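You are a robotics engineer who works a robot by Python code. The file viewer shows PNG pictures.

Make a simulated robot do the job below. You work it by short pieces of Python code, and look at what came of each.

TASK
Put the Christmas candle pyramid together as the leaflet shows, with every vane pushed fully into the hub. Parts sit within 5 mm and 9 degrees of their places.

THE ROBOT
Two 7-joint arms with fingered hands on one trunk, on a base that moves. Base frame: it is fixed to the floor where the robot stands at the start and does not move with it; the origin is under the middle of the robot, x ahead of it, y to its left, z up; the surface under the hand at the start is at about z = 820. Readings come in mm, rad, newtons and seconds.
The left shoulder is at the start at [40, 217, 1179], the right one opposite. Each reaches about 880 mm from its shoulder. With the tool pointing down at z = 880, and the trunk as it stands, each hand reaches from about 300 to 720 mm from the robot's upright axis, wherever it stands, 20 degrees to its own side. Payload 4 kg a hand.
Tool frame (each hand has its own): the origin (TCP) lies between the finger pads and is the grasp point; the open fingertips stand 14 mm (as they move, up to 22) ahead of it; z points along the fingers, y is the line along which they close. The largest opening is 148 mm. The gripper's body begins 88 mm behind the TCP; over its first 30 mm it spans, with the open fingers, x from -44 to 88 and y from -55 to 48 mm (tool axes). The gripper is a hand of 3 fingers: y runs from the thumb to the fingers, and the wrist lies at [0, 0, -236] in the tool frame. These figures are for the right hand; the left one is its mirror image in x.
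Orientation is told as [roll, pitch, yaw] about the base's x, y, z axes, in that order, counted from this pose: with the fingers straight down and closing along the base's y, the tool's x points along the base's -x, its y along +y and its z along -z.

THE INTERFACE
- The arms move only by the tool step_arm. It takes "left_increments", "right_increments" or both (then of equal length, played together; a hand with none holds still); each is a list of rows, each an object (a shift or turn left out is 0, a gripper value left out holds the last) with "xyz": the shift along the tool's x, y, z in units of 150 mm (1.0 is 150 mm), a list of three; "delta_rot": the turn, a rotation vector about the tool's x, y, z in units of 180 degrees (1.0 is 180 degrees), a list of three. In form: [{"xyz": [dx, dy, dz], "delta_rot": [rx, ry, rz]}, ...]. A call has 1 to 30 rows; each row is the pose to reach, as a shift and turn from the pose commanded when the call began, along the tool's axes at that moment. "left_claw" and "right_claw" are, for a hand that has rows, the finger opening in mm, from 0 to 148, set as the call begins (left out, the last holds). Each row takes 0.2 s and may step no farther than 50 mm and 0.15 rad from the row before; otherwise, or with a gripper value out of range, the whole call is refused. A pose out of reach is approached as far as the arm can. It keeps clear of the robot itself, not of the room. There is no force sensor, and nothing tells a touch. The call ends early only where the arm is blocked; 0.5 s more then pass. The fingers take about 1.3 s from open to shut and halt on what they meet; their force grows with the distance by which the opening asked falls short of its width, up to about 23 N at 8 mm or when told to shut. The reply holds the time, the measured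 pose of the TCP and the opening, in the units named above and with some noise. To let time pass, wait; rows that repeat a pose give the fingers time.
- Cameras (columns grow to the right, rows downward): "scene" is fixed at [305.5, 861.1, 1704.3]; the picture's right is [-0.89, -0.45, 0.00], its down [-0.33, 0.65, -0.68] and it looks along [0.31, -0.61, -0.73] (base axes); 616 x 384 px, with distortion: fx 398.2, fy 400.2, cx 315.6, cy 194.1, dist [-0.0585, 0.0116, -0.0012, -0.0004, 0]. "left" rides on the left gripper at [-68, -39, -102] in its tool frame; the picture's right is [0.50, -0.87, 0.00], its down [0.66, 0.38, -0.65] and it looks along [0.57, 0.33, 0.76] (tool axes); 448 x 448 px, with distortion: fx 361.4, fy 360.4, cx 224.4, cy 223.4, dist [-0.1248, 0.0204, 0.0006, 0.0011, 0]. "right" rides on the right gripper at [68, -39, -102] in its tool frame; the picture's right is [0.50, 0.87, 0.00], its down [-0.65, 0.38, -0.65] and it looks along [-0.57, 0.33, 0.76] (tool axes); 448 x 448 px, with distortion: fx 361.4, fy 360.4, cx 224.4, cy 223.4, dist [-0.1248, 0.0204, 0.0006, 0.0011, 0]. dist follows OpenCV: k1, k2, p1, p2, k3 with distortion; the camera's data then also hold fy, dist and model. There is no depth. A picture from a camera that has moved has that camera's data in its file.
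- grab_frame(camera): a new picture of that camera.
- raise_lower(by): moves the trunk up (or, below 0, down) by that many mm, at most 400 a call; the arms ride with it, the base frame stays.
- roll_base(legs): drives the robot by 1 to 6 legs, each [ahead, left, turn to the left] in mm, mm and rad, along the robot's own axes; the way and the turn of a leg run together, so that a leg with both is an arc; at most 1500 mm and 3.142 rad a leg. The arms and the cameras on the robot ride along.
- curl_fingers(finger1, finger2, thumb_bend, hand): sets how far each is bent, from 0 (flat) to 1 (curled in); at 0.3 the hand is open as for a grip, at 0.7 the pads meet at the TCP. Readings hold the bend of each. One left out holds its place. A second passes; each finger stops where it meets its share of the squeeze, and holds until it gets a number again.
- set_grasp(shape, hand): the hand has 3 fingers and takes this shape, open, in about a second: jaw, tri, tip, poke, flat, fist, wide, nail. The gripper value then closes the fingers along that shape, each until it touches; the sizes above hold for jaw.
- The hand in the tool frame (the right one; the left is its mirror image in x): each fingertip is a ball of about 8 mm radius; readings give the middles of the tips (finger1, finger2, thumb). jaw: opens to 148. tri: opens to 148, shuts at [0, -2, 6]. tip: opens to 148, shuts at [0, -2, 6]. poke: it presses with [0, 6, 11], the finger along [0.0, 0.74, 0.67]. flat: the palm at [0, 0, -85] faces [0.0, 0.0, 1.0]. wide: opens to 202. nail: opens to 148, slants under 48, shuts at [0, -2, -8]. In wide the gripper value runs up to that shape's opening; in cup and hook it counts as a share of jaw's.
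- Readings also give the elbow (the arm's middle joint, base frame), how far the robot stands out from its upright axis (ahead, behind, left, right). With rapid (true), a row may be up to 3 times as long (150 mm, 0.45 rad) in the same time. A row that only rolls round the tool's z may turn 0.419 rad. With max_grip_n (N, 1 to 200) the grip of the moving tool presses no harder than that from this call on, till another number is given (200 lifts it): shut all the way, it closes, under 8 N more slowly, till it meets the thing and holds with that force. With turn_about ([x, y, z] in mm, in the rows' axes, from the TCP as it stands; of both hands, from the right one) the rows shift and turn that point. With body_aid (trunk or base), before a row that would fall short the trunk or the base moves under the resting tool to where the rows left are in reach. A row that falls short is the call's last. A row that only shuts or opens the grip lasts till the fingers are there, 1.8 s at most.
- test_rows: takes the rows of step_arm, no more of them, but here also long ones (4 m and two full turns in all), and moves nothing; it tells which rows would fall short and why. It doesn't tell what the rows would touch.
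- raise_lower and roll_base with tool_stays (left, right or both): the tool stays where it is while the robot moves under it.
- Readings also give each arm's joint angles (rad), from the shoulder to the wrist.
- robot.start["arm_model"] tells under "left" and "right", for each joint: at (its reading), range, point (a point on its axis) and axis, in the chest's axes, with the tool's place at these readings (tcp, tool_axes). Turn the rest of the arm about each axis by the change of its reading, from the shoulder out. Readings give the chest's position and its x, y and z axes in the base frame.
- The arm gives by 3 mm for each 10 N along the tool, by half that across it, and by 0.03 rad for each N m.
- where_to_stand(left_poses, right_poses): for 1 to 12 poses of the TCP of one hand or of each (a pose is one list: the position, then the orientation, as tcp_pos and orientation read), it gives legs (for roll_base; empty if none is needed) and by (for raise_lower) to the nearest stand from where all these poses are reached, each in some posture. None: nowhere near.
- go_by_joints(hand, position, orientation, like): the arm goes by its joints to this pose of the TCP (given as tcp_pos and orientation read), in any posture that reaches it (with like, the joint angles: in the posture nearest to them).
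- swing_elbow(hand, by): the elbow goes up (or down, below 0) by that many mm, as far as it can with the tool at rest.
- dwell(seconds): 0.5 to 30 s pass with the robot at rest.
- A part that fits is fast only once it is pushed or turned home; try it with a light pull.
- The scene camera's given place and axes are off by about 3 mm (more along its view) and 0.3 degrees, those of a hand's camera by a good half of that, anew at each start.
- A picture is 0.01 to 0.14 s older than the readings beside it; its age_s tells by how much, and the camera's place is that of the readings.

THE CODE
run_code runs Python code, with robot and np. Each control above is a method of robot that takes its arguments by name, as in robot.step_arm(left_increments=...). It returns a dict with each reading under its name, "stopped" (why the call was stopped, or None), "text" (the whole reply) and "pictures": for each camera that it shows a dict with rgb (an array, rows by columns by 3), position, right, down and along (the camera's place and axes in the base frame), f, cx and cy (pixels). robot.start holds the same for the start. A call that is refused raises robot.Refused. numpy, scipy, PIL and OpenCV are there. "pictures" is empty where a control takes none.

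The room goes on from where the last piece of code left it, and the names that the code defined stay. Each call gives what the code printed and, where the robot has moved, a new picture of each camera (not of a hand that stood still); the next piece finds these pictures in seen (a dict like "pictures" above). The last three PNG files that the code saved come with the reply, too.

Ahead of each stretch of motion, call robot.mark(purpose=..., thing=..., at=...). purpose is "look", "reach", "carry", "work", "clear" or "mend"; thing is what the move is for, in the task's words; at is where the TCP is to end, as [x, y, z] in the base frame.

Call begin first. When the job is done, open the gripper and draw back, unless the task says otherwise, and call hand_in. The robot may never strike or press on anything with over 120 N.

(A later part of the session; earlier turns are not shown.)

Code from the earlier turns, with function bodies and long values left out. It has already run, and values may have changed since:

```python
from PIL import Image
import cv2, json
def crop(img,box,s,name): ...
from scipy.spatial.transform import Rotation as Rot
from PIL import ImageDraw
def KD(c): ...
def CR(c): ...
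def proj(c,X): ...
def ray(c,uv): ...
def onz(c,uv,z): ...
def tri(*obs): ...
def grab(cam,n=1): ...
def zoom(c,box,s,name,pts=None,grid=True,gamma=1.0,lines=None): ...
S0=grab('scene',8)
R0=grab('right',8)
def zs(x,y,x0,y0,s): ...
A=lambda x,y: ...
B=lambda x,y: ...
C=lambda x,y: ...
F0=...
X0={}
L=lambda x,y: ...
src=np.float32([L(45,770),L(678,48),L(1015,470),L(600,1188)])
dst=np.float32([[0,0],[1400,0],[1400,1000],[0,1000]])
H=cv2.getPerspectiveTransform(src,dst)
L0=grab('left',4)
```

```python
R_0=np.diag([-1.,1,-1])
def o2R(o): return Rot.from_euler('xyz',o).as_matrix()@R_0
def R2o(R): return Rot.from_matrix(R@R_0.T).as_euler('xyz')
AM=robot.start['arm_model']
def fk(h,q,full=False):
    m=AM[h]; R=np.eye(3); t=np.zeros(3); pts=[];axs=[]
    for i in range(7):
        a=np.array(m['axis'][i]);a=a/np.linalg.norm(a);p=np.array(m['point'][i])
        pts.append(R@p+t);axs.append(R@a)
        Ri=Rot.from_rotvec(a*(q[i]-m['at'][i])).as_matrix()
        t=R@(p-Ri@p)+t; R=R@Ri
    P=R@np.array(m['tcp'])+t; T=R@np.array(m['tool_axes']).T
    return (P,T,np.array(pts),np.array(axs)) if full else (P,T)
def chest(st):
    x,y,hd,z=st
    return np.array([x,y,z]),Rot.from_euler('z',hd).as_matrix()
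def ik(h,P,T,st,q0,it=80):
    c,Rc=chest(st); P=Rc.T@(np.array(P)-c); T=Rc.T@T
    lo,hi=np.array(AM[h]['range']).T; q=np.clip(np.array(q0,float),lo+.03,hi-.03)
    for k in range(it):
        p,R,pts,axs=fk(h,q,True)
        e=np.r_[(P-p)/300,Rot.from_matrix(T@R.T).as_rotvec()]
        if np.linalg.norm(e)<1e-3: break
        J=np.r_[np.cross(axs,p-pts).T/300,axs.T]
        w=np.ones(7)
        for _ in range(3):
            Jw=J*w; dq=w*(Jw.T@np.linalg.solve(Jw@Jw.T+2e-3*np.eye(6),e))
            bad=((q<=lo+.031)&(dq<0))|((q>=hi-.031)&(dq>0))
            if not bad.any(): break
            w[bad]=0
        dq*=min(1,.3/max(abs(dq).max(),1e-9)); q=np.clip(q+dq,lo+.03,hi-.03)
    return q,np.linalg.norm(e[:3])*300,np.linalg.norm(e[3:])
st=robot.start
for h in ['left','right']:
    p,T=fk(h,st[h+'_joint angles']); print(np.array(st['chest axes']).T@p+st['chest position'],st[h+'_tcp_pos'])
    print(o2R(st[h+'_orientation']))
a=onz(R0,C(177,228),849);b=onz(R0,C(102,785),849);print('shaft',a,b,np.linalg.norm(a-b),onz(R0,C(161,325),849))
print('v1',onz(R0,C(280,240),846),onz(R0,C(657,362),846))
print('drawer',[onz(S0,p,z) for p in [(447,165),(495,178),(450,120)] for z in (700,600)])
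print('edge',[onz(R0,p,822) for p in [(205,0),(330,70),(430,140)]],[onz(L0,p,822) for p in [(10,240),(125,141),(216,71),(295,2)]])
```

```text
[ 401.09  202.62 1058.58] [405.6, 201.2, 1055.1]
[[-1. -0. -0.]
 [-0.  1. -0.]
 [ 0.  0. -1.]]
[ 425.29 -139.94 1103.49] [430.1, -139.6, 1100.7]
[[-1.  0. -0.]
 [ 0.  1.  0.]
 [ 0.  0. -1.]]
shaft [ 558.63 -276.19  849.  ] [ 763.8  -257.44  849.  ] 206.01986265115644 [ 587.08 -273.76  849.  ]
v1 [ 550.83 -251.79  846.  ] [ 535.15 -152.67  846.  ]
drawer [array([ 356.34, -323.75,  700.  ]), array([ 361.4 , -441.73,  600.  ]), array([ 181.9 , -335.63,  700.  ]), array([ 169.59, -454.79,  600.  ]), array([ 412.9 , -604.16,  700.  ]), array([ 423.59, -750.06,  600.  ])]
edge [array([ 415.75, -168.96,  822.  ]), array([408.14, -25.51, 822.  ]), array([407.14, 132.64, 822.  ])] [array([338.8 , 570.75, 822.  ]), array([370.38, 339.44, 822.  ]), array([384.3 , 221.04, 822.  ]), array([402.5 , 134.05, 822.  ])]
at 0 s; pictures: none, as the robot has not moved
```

```python
from scipy.spatial.transform import Slerp
rad=np.radians; deg=np.degrees
def Rz(a): return Rot.from_euler('z',a,degrees=True).as_matrix()
def Rax(ax,a): ax=np.array(ax,float); return Rot.from_rotvec(ax/np.linalg.norm(ax)*rad(a)).as_matrix()
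def down(yaw): return Rz(yaw)@R_0
def unit(v): v=np.array(v,float); return v/np.linalg.norm(v)
def az(a,el=0): return np.array([np.cos(rad(a))*np.cos(rad(el)),np.sin(rad(a))*np.cos(rad(el)),np.sin(rad(el))])
def fromzx(z,x):
    z=unit(z);x=np.array(x,float);x=unit(x-z*(x@z));return np.c_[x,np.cross(z,x),z]
def ang(Ra,Rb): return np.linalg.norm(Rot.from_matrix(Ra.T@Rb).as_rotvec())
# camera in tool frame (nominal as given)
CAMT={}
for h,c in (('right',R0),('left',L0)):
    T=o2R(st[h+'_orientation']); CAMT[h]=(T.T@(c['position']-np.array(st[h+'_tcp_pos'])),CR(c)@T)
    print(h,CAMT[h][0],CAMT[h][1].round(4).tolist())
def camat(h,P,T):
    c=dict(R0 if h=='right' else L0); p,M=CAMT[h]; c['position']=np.array(P)+T@p; W=M@T.T
    c['right'],c['down'],c['along']=W; return c
def pose_for_cam(h,cp,target,uv=(224,150),up=(0,0,1),flip=True):
    c=R0; dc=unit([(uv[0]-224.4)/361.4,(uv[1]-223.4)/360.4,1]); dw=unit(np.array(target)-np.array(cp))
    dn=np.array([0,1.,0]); upw=np.array(up,float)*(1 if flip else -1)
    Wc=fromzx(dc,dn); Ww=fromzx(dw,upw); Rcw=Ww@Wc.T   # cam->world
    p,M=CAMT[h]; T=Rcw@M
    return np.array(cp)-T@p,T
def interp_path(P0,T0,wps,step=40,astep=.12,blend=40):
    Ps=[np.array(P0,float)]+[np.array(w[0],float) for w in wps]; Ts=[T0]+[w[1] for w in wps]
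    steps=[(w[2] if len(w)>2 else step) for w in wps]
    n=len(wps); N=200
    us=np.linspace(0,n,n*N+1); sl=Slerp(np.arange(n+1),Rot.from_matrix(Ts))
    lin=lambda u:np.array([np.interp(u,np.arange(n+1),[p[k] for p in Ps]) for k in range(3)]).T
    X=lin(us); Q=sl(us)
    for i in range(1,n):
        la=np.linalg.norm(Ps[i]-Ps[i-1]);lb=np.linalg.norm(Ps[i+1]-Ps[i])
        b=min(blend,.45*la,.45*lb)
        if b<.5: continue
        ua,ub=i-b/la,i+b/lb; A_,B_=lin(np.array([ua,ub]))
        m=(us>ua)&(us<ub); t=np.where(us[m]<i,.5*(us[m]-ua)/(i-ua),.5+.5*(us[m]-i)/(ub-i))[:,None]
        X[m]=(1-t)**2*A_+2*t*(1-t)*Ps[i]+t*t*B_
    dl=np.linalg.norm(np.diff(X,axis=0),axis=1); da=(Q[:-1].inv()*Q[1:]).magnitude()
    stp=np.repeat(steps,N)
    s=np.r_[0,np.cumsum(np.maximum(np.maximum(dl/stp,da/astep),1e-9))]
    return X,Q,s
def sample(path,n):
    X,Q,s=path; t=np.arange(1,n+1)/n; a=min(.5,1.5/n)
    f=np.where(t<a,t*t/(2*a),np.where(t>1-a,(1-a)-(1-t)**2/(2*a),t-a/2))/(1-a)
    idx=np.clip(np.searchsorted(s,f*s[-1]-1e-12),0,len(s)-1); idx[-1]=len(s)-1
    return [(X[i],Q[i].as_matrix()) for i in idx]
def nrows(path): return max(1,int(np.ceil(path[2][-1]+(1.5 if path[2][-1]>1 else 0))))
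def torows(P0,T0,poses):
    return [{'xyz':(T0.T@(P-P0)/150).tolist(),'delta_rot':(Rot.from_matrix(T0.T@T).as_rotvec()/np.pi).tolist()} for P,T in poses]
CMD={h:(np.array(st[h+'_tcp_pos']),o2R([0,0,0])) for h in ('left','right')}
LAST=dict(st)
def meas(h): return np.array(LAST[h+'_tcp_pos']),o2R(LAST[h+'_orientation'])
def upd(r):
    LAST.update({k:v for k,v in r.items() if k not in('pictures',)})
    if r.get('stopped'): print('STOPPED:',r['stopped'])
    return r
def rep(hs=('left','right')):
    for h in hs:
        P,T=meas(h); print(h,'tcp',P,'err',P-CMD[h][0],'rot err',deg(Rot.from_matrix(T@CMD[h][1].T).as_rotvec()),'w',LAST[h+'_width'],'q',LAST[h+'_joint angles'])
    print('t',LAST['time'],'base',LAST['robot x, y, heading'],'chest',LAST['chest position'])
def plan(left=None,right=None,step=40,astep=.12,blend=40,hold=0):
    W={h:w for h,w in(('left',left),('right',right)) if w}
    paths={h:interp_path(*CMD[h],w,step,astep,blend) for h,w in W.items()}
    n=max(nrows(p) for p in paths.values())
    out={h:sample(p,n) for h,p in paths.items()}
    return {h:o+[o[-1]]*hold for h,o in out.items()}
def play(poses,lclaw=None,rclaw=None,**kw):
    n=len(next(iter(poses.values()))); k=int(np.ceil(n/30)); m=int(np.ceil(n/k))
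    for i in range(0,n,m):
        a={h+'_increments':torows(*CMD[h],p[i:i+m]) for h,p in poses.items()}
        if lclaw is not None and i==0: a['left_claw']=lclaw
        if rclaw is not None and i==0: a['right_claw']=rclaw
        r=upd(robot.step_arm(**a,**kw))
        for h,p in poses.items(): CMD[h]=p[i:i+m][-1]
        if r.get('stopped'):
            print(r['text'])
            for h in poses: CMD[h]=meas(h)
            return r
    return r
def go(left=None,right=None,lclaw=None,rclaw=None,step=40,astep=.12,blend=40,hold=0,**kw):
    return play(plan(left,right,step,astep,blend,hold),lclaw,rclaw,**kw)
def test(left=None,right=None,**kw):
    ps=plan(left,right,**kw); n=len(next(iter(ps.values())))
    idx=np.unique(np.linspace(0,n-1,min(n,30)).round().astype(int))
    r=robot.test_rows(**{h+'_increments':torows(*CMD[h],[p[i] for i in idx]) for h,p in ps.items()})
    print(n,'rows:',r['text']); return r
def track(h,poses,stand,q0):
    q=np.array(q0);out=[]
    for P,T in poses:
        q,e,ea=ik(h,P,T,stand,q); out.append((q.copy(),e,ea))
    return out
# leaflet
bl=np.array([719,727,823.]);br=np.array([764,309,823.]); e=unit(bl-br); nrm=np.array([e[1],-e[0],0])
for t in (35,40,45,50,55,60,65):
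    u=nrm*np.cos(rad(t))+np.array([0,0,np.sin(rad(t))]); print(t,proj(S0,br+297*u),L(678,48),proj(S0,bl+297*u),L(45,770))
stand=(110,10,rad(35),1178)
for nme,P,yaws in [('shaft',(690,-264,855),(185,)),('hub',(915,-235,860),(0,60,120)),('disc',(883,-132,858),(0,60,120)),('post1',(533,22,945),(0,60,120)),('v1',(542,-195,850),(0,99,189,279)),('pyr',(603,284,1100),(0,60,120))]:
    for y in yaws:
        ps=sample(interp_path([542,142,1100],down(35),[(P,down((35+y)/2)),(P,down(y))]),20)
        o=track('right',ps,stand,st['right_joint angles']); print(nme,y,o[-1][0],round(o[-1][1],1),round(o[-1][2],3))
```

```text
right [  67.    -38.7  -100.93] [[0.5004, 0.8658, 0.0003], [-0.6559, 0.3794, -0.6526], [-0.5651, 0.3264, 0.7577]]
left [ -66.62  -39.13 -102.67] [[0.5007, -0.8656, -0.0016], [0.6543, 0.3797, -0.654], [0.5668, 0.3264, 0.7565]]
35 [170.31 159.76] (190.1, 139.1) [ 51.86 291.2 ] (63.5, 283.5)
40 [173.27 155.33] (190.1, 139.1) [ 52.74 288.6 ] (63.5, 283.5)
45 [177.04 151.32] (190.1, 139.1) [ 54.7  286.55] (63.5, 283.5)
50 [181.65 147.79] (190.1, 139.1) [ 57.8 285.1] (63.5, 283.5)
55 [187.08 144.81] (190.1, 139.1) [ 62.08 284.33] (63.5, 283.5)
60 [193.32 142.43] (190.1, 139.1) [ 67.59 284.28] (63.5, 283.5)
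65 [200.35 140.71] (190.1, 139.1) [ 74.34 285.01] (63.5, 283.5)
shaft 185 [ 1.45  1.6  -1.75  1.8  -2.08  1.53 -1.28] 0.0 0.0
hub 0 [ 1.57  0.83 -2.54  0.36 -1.03  1.47  1.12] 16.1 0.041
hub 60 [ 1.42  0.75 -2.52  0.06 -1.    1.66 -0.1 ] 17.7 0.047
hub 120 [ 1.42  0.75 -2.52  0.06 -1.    1.66 -1.15] 17.7 0.048
disc 0 [ 1.37  0.88 -1.48  0.69 -2.14  1.73  1.46] 0.1 0.0
disc 60 [ 1.41  0.88 -1.6   0.69 -2.03  1.68  0.44] 0.0 0.0
disc 120 [ 1.45  0.88 -1.7   0.69 -1.94  1.64 -0.6 ] 0.1 0.0
post1 0 [ 1.34  0.94 -1.27  2.33 -2.35  2.17  2.79] 0.0 0.0
post1 60 [ 1.48  0.96 -1.45  2.33 -2.24  2.01  1.84] 0.0 0.0
post1 120 [ 1.61  0.96 -1.62  2.33 -2.16  1.88  0.86] 0.0 0.0
v1 0 [ 1.09  1.66 -1.53  2.41 -2.31  1.49  2.55] 0.0 0.0
v1 99 [ 1.18  1.66 -1.62  2.41 -2.31  1.5   0.81] 0.0 0.0
v1 189 [ 1.26  1.66 -1.69  2.41 -2.32  1.51 -0.76] 0.0 0.0
v1 279 [ 1.33  1.66 -1.75  2.41 -2.32  1.52 -2.34] 0.1 0.0
pyr 0 [ 1.79  0.21 -1.44  1.17 -2.28  2.3   2.33] 0.0 0.0
pyr 60 [ 1.85  0.22 -1.56  1.17 -2.1   2.17  1.35] 0.0 0.0
pyr 120 [ 1.9   0.22 -1.66  1.17 -1.97  2.07  0.34] 0.0 0.0
at 0 s; pictures: none, as the robot has not moved
```

```python
robot.mark(purpose='reach',thing='shaft of the candle pyramid',at=[542,142,1100])
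b0=np.array(LAST['robot x, y, heading'])
r=upd(robot.roll_base(legs=[[104,-15,0.61]])); print(r['text'])
```

```text
time: 2.5
left_tcp_pos: [313.0, 416.4, 1055.8]
left_orientation: [0.0, 0.004, 0.619]
left_width: 147.8
left_shape: jaw
left_bend: [0.3, 0.3, 0.3]
left_fingertips: [[-71.7, 40.8, 6.2], [71.3, 41.5, 6.0], [0.4, -82.1, 5.8]]
left_joint angles: [1.756, 0.803, -1.408, 2.105, -2.077, 2.187, -1.004]
left_elbow: [84.9, 567.8, 1235.9]
right_tcp_pos: [529.8, 151.1, 1100.4]
right_orientation: [0.001, 0.003, 0.618]
right_width: 148.1
right_shape: jaw
right_bend: [0.3, 0.3, 0.3]
right_fingertips: [[71.8, 40.9, 6.5], [-71.8, 40.9, 5.3], [0.6, -81.6, 5.8]]
right_joint angles: [1.799, 0.597, -1.342, 1.923, -2.114, 2.316, 2.108]
right_elbow: [615.5, -103.8, 1259.3]
trunk travel left (down, up): [-350.0, 156.0]
robot x, y, heading: [98.4, 18.7, 0.617]
stands out: [513.0, 276.0, 527.0, 466.0]
chest position: [103.2, 20.6, 1178.3]
chest axes: [[0.8146, 0.58, -0.0048], [-0.58, 0.8146, -0.0003], [0.0037, 0.003, 1.0]]
at 3 s; pictures: scene, right, left
```

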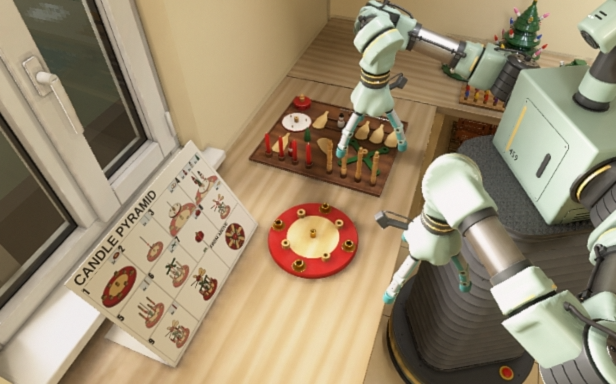

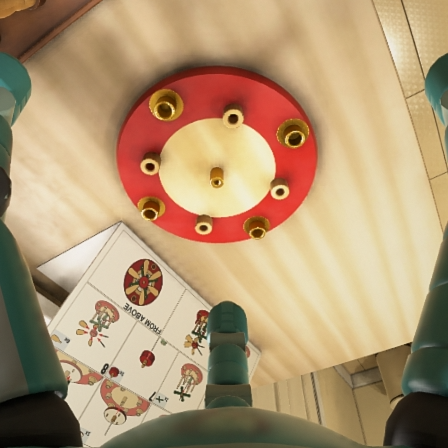

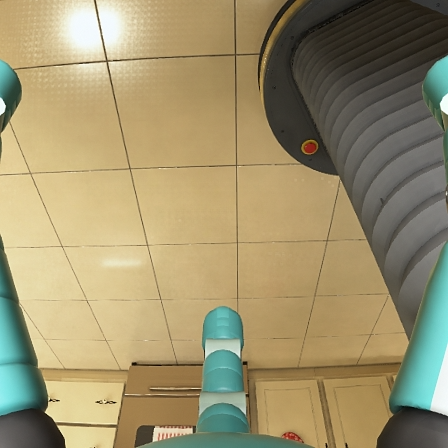

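```python
R1=grab('right',6); L1=grab('left',1)
zoom(R1,(110,60,325,250),6,'a.png')
im=zoom(R1,(40,215,270,448),5,None,grid=False).rotate(155,Image.BICUBIC); im.save('b.png')
for h,c in (('right',R1),('left',L1)):
    T=o2R(LAST[h+'_orientation']); print(h,T.T@(c['position']-np.array(LAST[h+'_tcp_pos'])),(CR(c)@T).round(4).tolist())
stand=(103,20.6,.617,1178)
for h in CMD: CMD[h]=(meas(h)[0],down(deg(.617)))
for cp,tg in [((470,480,1130),(820,520,940)),((420,400,1080),(720,420,900)),((380,430,1000),(603,284,900))]:
  for flip in (True,False):
    P,T=pose_for_cam('left',cp,tg,flip=flip)
    ps=sample(interp_path(*CMD['left'],[(P,T)]),25); o=track('left',ps,stand,LAST['left_joint angles'])
    print(cp,flip,P,'z',T[:,2],'turn',deg(ang(T,CMD['left'][1])).round(),o[-1][0],round(o[-1][1],1),round(o[-1][2],3))
```

```text
right [  65.46  -38.73 -102.44] [[0.5009, 0.8655, -0.0008], [-0.6554, 0.3787, -0.6535], [-0.5653, 0.3279, 0.757]]
left [ -65.68  -38.73 -101.96] [[0.4979, -0.8672, 0.0008], [0.6576, 0.377, -0.6523], [0.5654, 0.3252, 0.758]]
(470, 480, 1130) True [ 589.47  493.1  1084.56] z [ 0.53  0.06 -0.85] turn 179.0 [ 2.26  0.31 -2.54  1.75 -2.03  0.42 -2.97] 38.6 0.223
(470, 480, 1130) False [ 573.26  492.35 1054.53] z [0.99 0.11 0.02] turn 91.0 [ 0.52  0.28 -0.27  1.88 -2.76  0.81 -1.33] 0.1 0.0
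(420, 400, 1080) True [ 537.8   407.31 1029.22] z [ 0.5   0.03 -0.87] turn 179.0 [ 1.25  0.4  -0.9   1.78 -2.83  2.12  1.91] 0.0 0.0
(420, 400, 1080) False [520.25 407.23 999.95] z [ 1.    0.07 -0.03] turn 88.0 [ 0.23  0.04 -0.1   2.13 -2.81  1.04 -1.68] 0.1 0.001
(380, 430, 1000) True [484.47 360.95 971.24] z [ 0.54 -0.35 -0.76] turn 144.0 [ 0.94  0.55 -0.73  1.94 -2.42  1.77  1.42] 0.0 0.0
(380, 430, 1000) False [475.04 368.43 939.29] z [ 0.83 -0.54  0.15] turn 104.0 [ 0.35  0.59 -0.54  1.68 -1.    0.79 -2.83] 0.1 0.001
at 3 s; pictures: a.png, b.png
```

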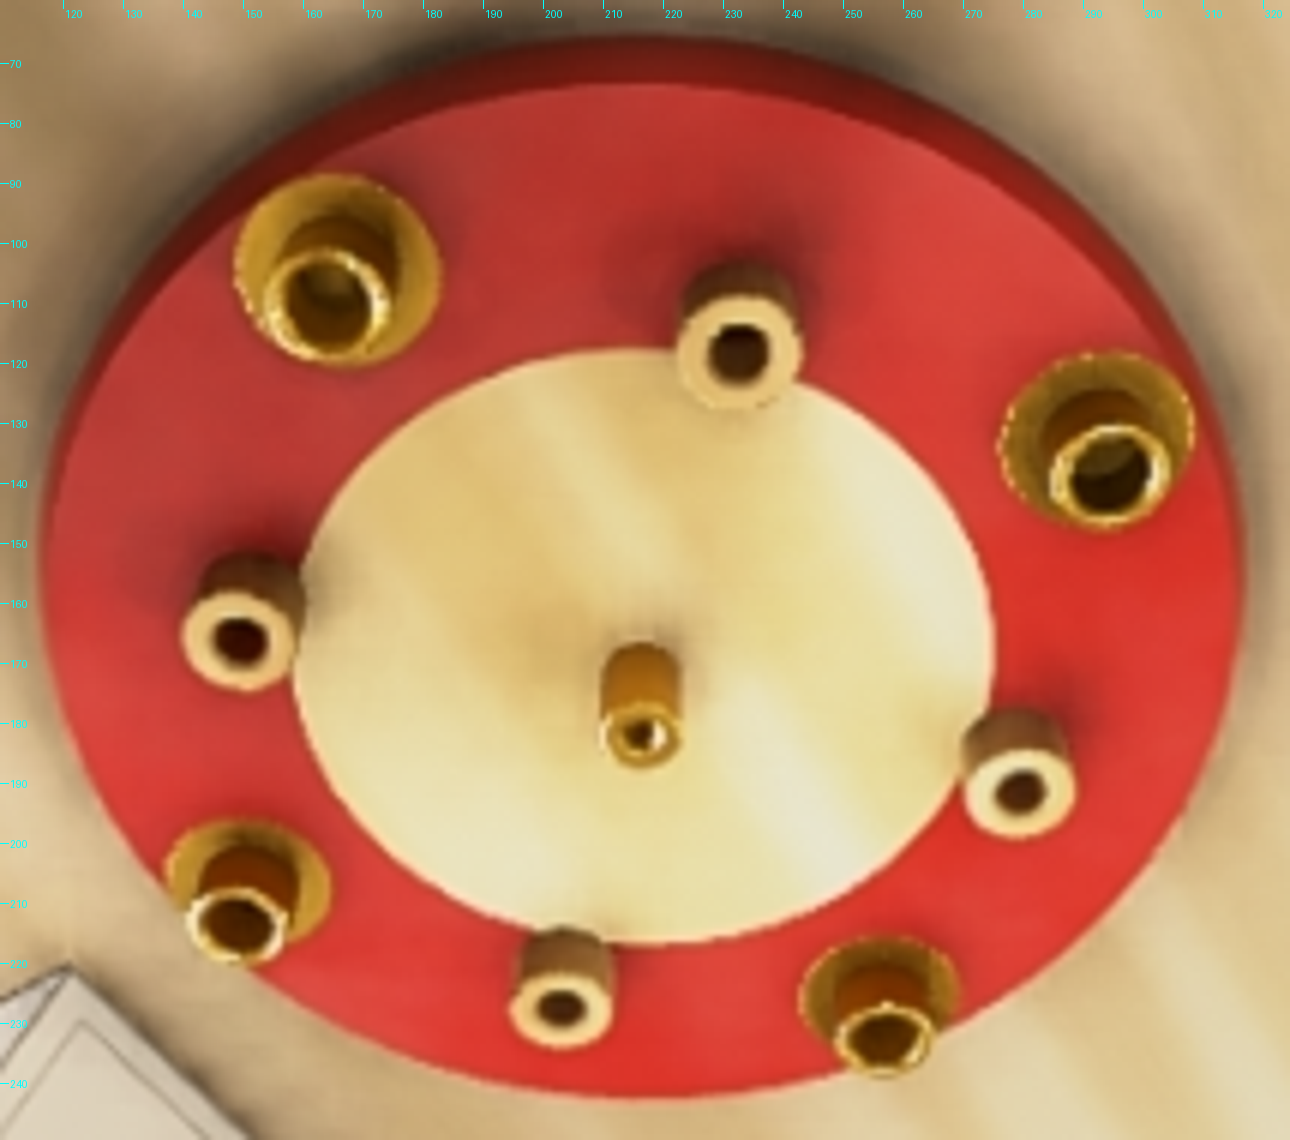

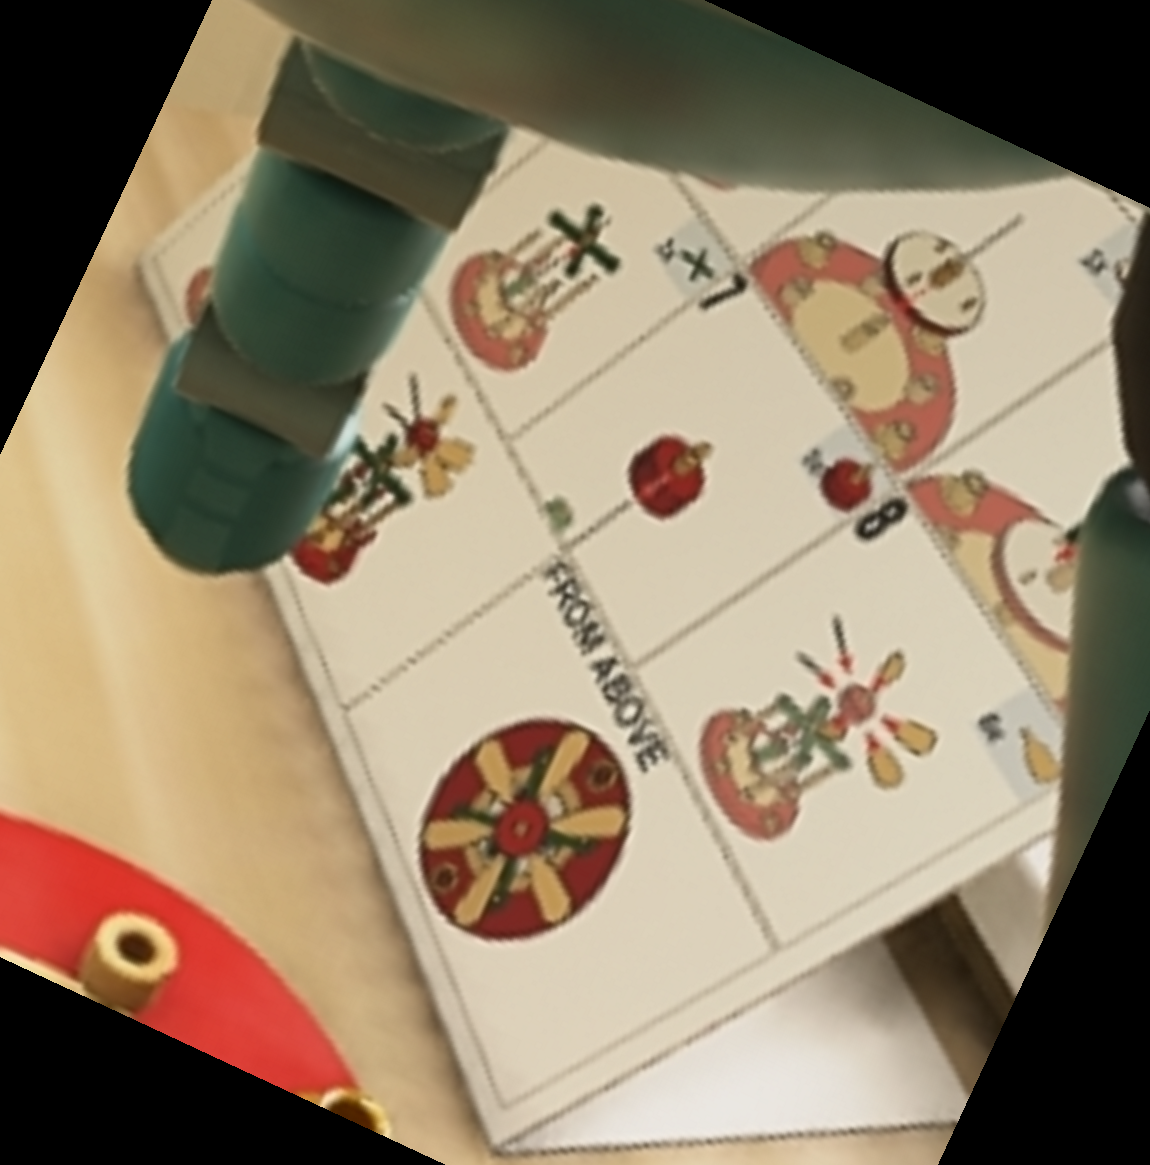

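```python
CAMT['right']=(np.array([66.8,-38.8,-101.7]),CAMT['right'][1]); CAMT['left']=(np.array([-66.6,-38.9,-102.2]),CAMT['left'][1])
AX=np.array([603,284,0.])
Tl=fromzx(az(-28,12),[0,0,-1]); Pl=AX+az(155)*195+[0,0,965]
c=camat('left',Pl,Tl); print(c['position'],Pl-236*Tl[:,2])
for nm,p in [('bear',X0['bearing']),('psa',X0['ps_a']),('psb',X0['ps_b']),('psc',X0['ps_c']),('psd',(544,335,854)),('top',(603,284,1050)),('mid',(603,284,960)),('leaf4',(890,375,1020))]:
    print(nm,proj(c,p),np.linalg.norm(np.array(p)-c['position']).round())
Rw=[([620,-70,1085],down(110)),([695,-264,965],down(185))]
Lw=[(Pl,Tl)]
test(left=Lw,right=Rw)
ps=plan(left=Lw,right=Rw)
for h in ps:
    o=track(h,ps[h],stand,LAST[h+'_joint angles']); print(h,[x[0] for x in o[::4]],o[-1])
```

```text
[ 307.52  385.5  1008.9 ] [222.45 474.78 915.93]
bear [290.17 200.96] 346.0
psa [374.32 178.51] 334.0
psb [299.16 169.91] 416.0
psc [223.75 230.02] 380.0
psd [278.23 259.37] 287.0
top [184.27   5.04] 315.0
mid [239.98 106.38] 316.0
leaf4 [103.92 110.57] 583.0
24 rows: every row is in reach
left fingertips at the last pose, as now bent (base frame): [[436.0, 405.0, 1036.0], [462.0, 392.0, 898.0], [391.0, 290.0, 967.0]]
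right fingertips at the last pose, as now bent (base frame): [[769.0, -299.0, 960.0], [628.0, -312.0, 961.0], [688.0, -183.0, 960.0]]
left [array([ 1.74,  0.81, -1.4 ,  2.11, -2.09,  2.16, -1.01]), array([ 1.58,  0.93, -1.27,  2.32, -2.19,  1.87, -0.92]), array([ 1.34,  1.06, -1.18,  2.47, -2.36,  1.49, -0.88]), array([ 1.13,  1.18, -1.26,  2.48, -2.56,  0.92, -0.79]), array([ 0.71,  1.16, -1.08,  2.37, -2.83,  0.4 , -0.71]), array([ 0.47,  1.01, -0.95,  2.1 , -2.83, -0.16, -0.77])] (array([ 0.46,  0.9 , -0.95,  1.91, -2.82, -0.49, -0.74]), np.float64(0.09664249888583154), np.float64(0.00023848154627021813))
right [array([ 1.8 ,  0.61, -1.35,  1.92, -2.11,  2.3 ,  2.06]), array([ 1.86,  0.85, -1.44,  2.03, -2.04,  2.25,  1.49]), array([ 1.97,  1.08, -1.58,  2.06, -2.04,  2.24,  0.82]), array([ 2.08,  1.29, -1.74,  2.04, -2.1 ,  2.25,  0.11]), array([ 2.11,  1.46, -1.86,  1.99, -2.2 ,  2.21, -0.57]), array([ 2.09,  1.6 , -1.93,  1.87, -2.28,  2.15, -1.25])] (array([ 2.05,  1.64, -1.95,  1.78, -2.29,  2.08, -1.61]), np.float64(0.06805956879300527), np.float64(0.00020139149695140086))
at 3 s; pictures: scene
```

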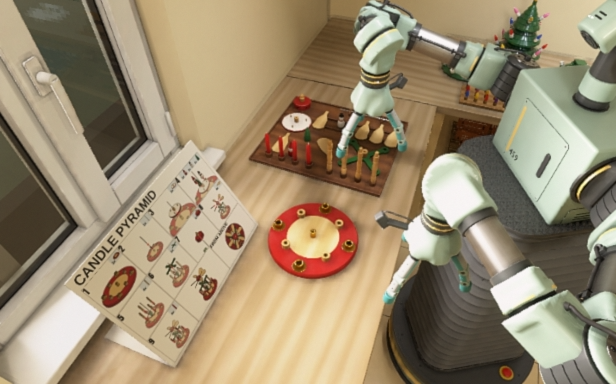

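```python
robot.mark(purpose='reach',thing='shaft',at=[695,-264,965])
go(left=Lw,right=Rw); rep()
R2=grab('right',6); L2=grab('left',6)
zoom(R2,(0,0,448,448),3,'a.png'); zoom(L2,(0,0,448,448),3,'b.png')
def camchk(h,c):
    P,T=meas(h); print(h,T.T@(c['position']-P),'vs cmd',CMD[h][1].T@(c['position']-CMD[h][0]),deg(Rot.from_matrix(CR(c).T@CAMT[h][1]@CMD[h][1].T).as_rotvec()))
camchk('right',R2);camchk('left',L2)
```

```text
left tcp [426.  366.2 965.7] err [-0.27 -0.21  0.7 ] rot err [0.19 0.2  0.15] w 147.8 q [0.613, 0.965, -1.175, 1.927, -2.482, -0.532, -1.023]
right tcp [ 697.4 -267.2  967.9] err [ 2.4 -3.2  2.9] rot err [-0.12  0.05  0.08] w 148.1 q [1.986, 1.648, -1.864, 1.775, -2.29, 2.093, -1.623]
t 8.7 base [98.4, 18.7, 0.617] chest [101.4, 18.3, 1177.4]
right [  67.73  -40.06 -100.85] vs cmd [  69.89  -36.95 -103.6 ] [-0.26  0.16  0.03]
left [ -68.52  -40.16 -102.45] vs cmd [ -69.63  -40.84 -102.03] [0.11 0.17 0.12]
at 9 s; pictures: scene, right, left, a.png, b.png
```

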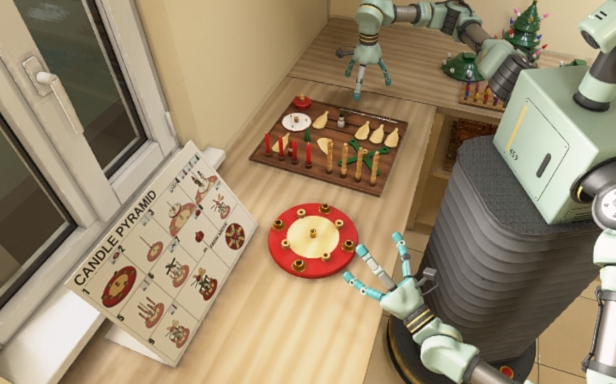

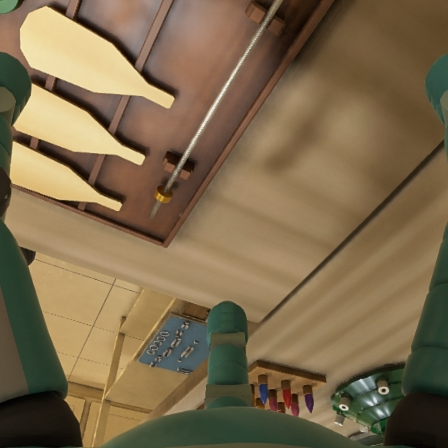

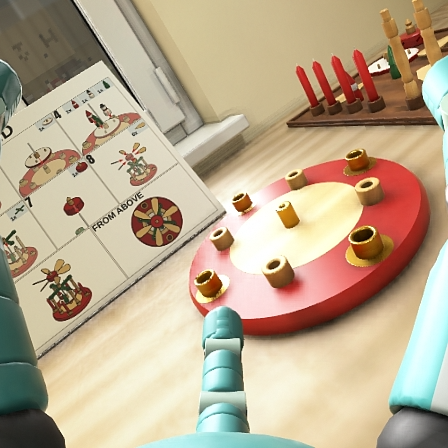

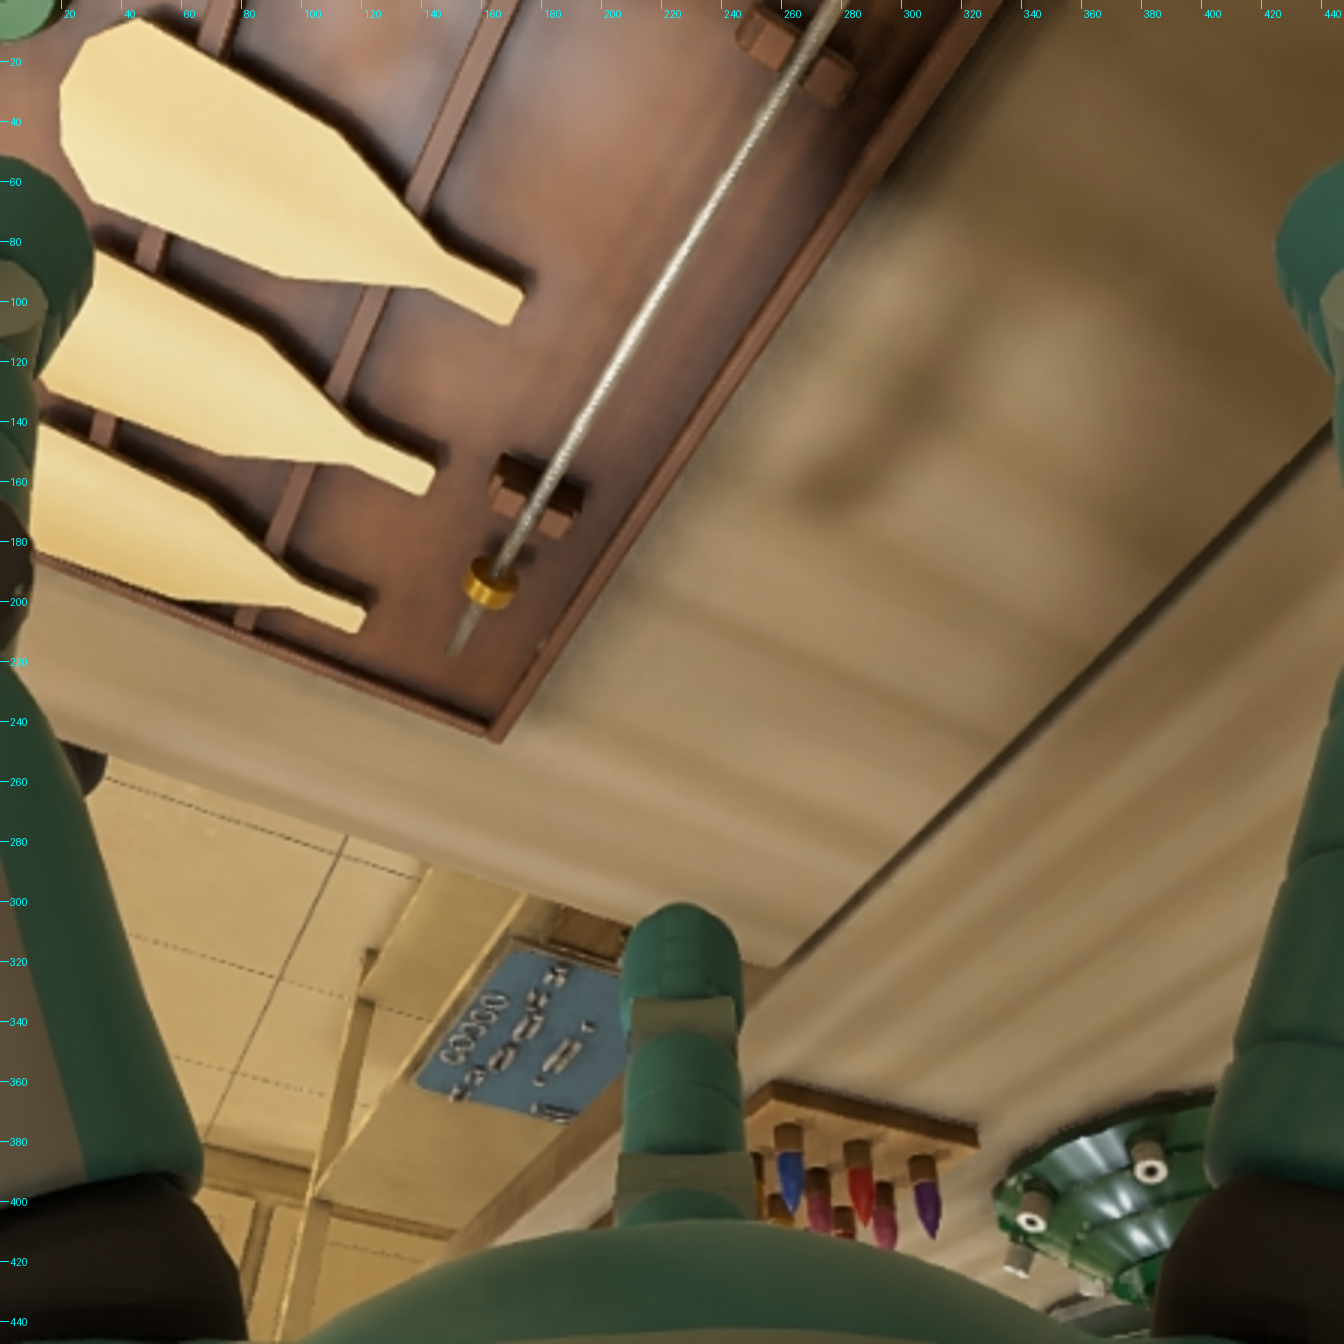

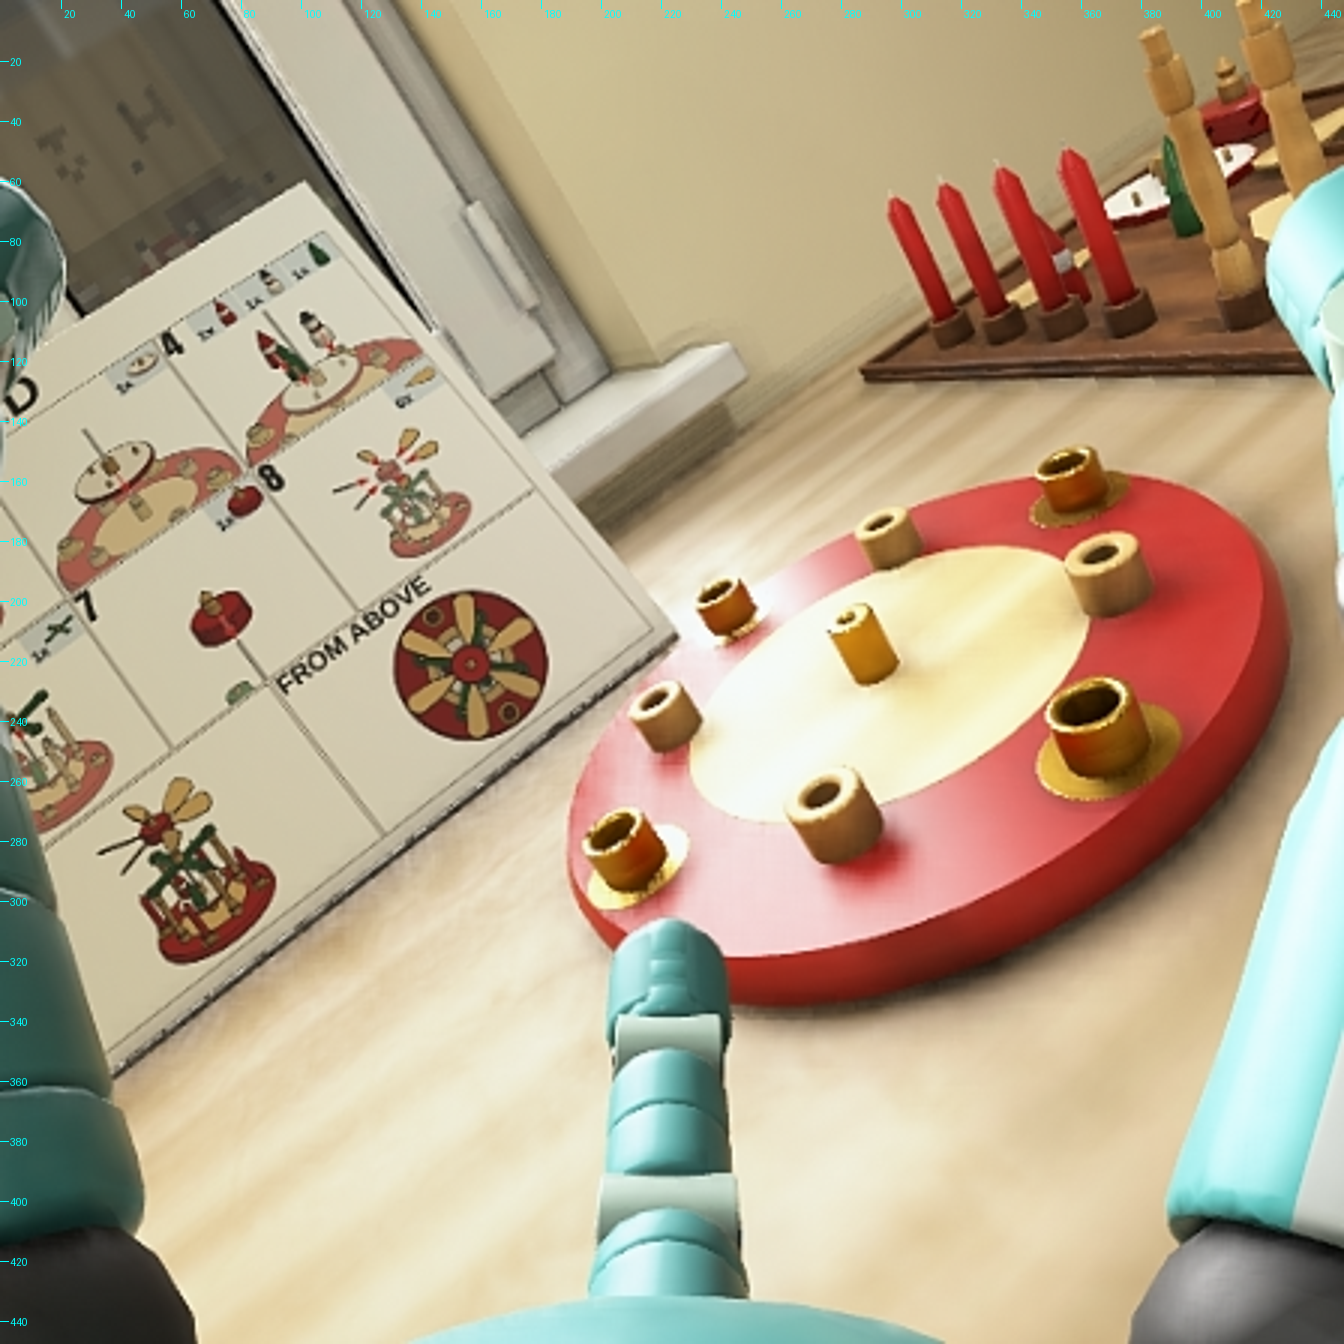

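```python
zoom(L2,(185,135,435,340),6,'a.png')
def tile(ims,cols,name):
    w=max(i.width for i in ims);h=max(i.height for i in ims);rows=(len(ims)+cols-1)//cols
    o=Image.new('RGB',(w*cols,h*rows))
    for k,i in enumerate(ims): o.paste(i,((k%cols)*w,(k//cols)*h))
    o.save(name)
tile([zoom(R2,(100,140,200,255),7,None),zoom(R0,(15,35,115,150),7,None)],2,'b.png')
zoom(L2,(60,70,160,170),10,None,grid=False).rotate(-35,Image.BICUBIC).save('c.png')
```

```text
at 9 s; pictures: a.png, b.png, c.png
```

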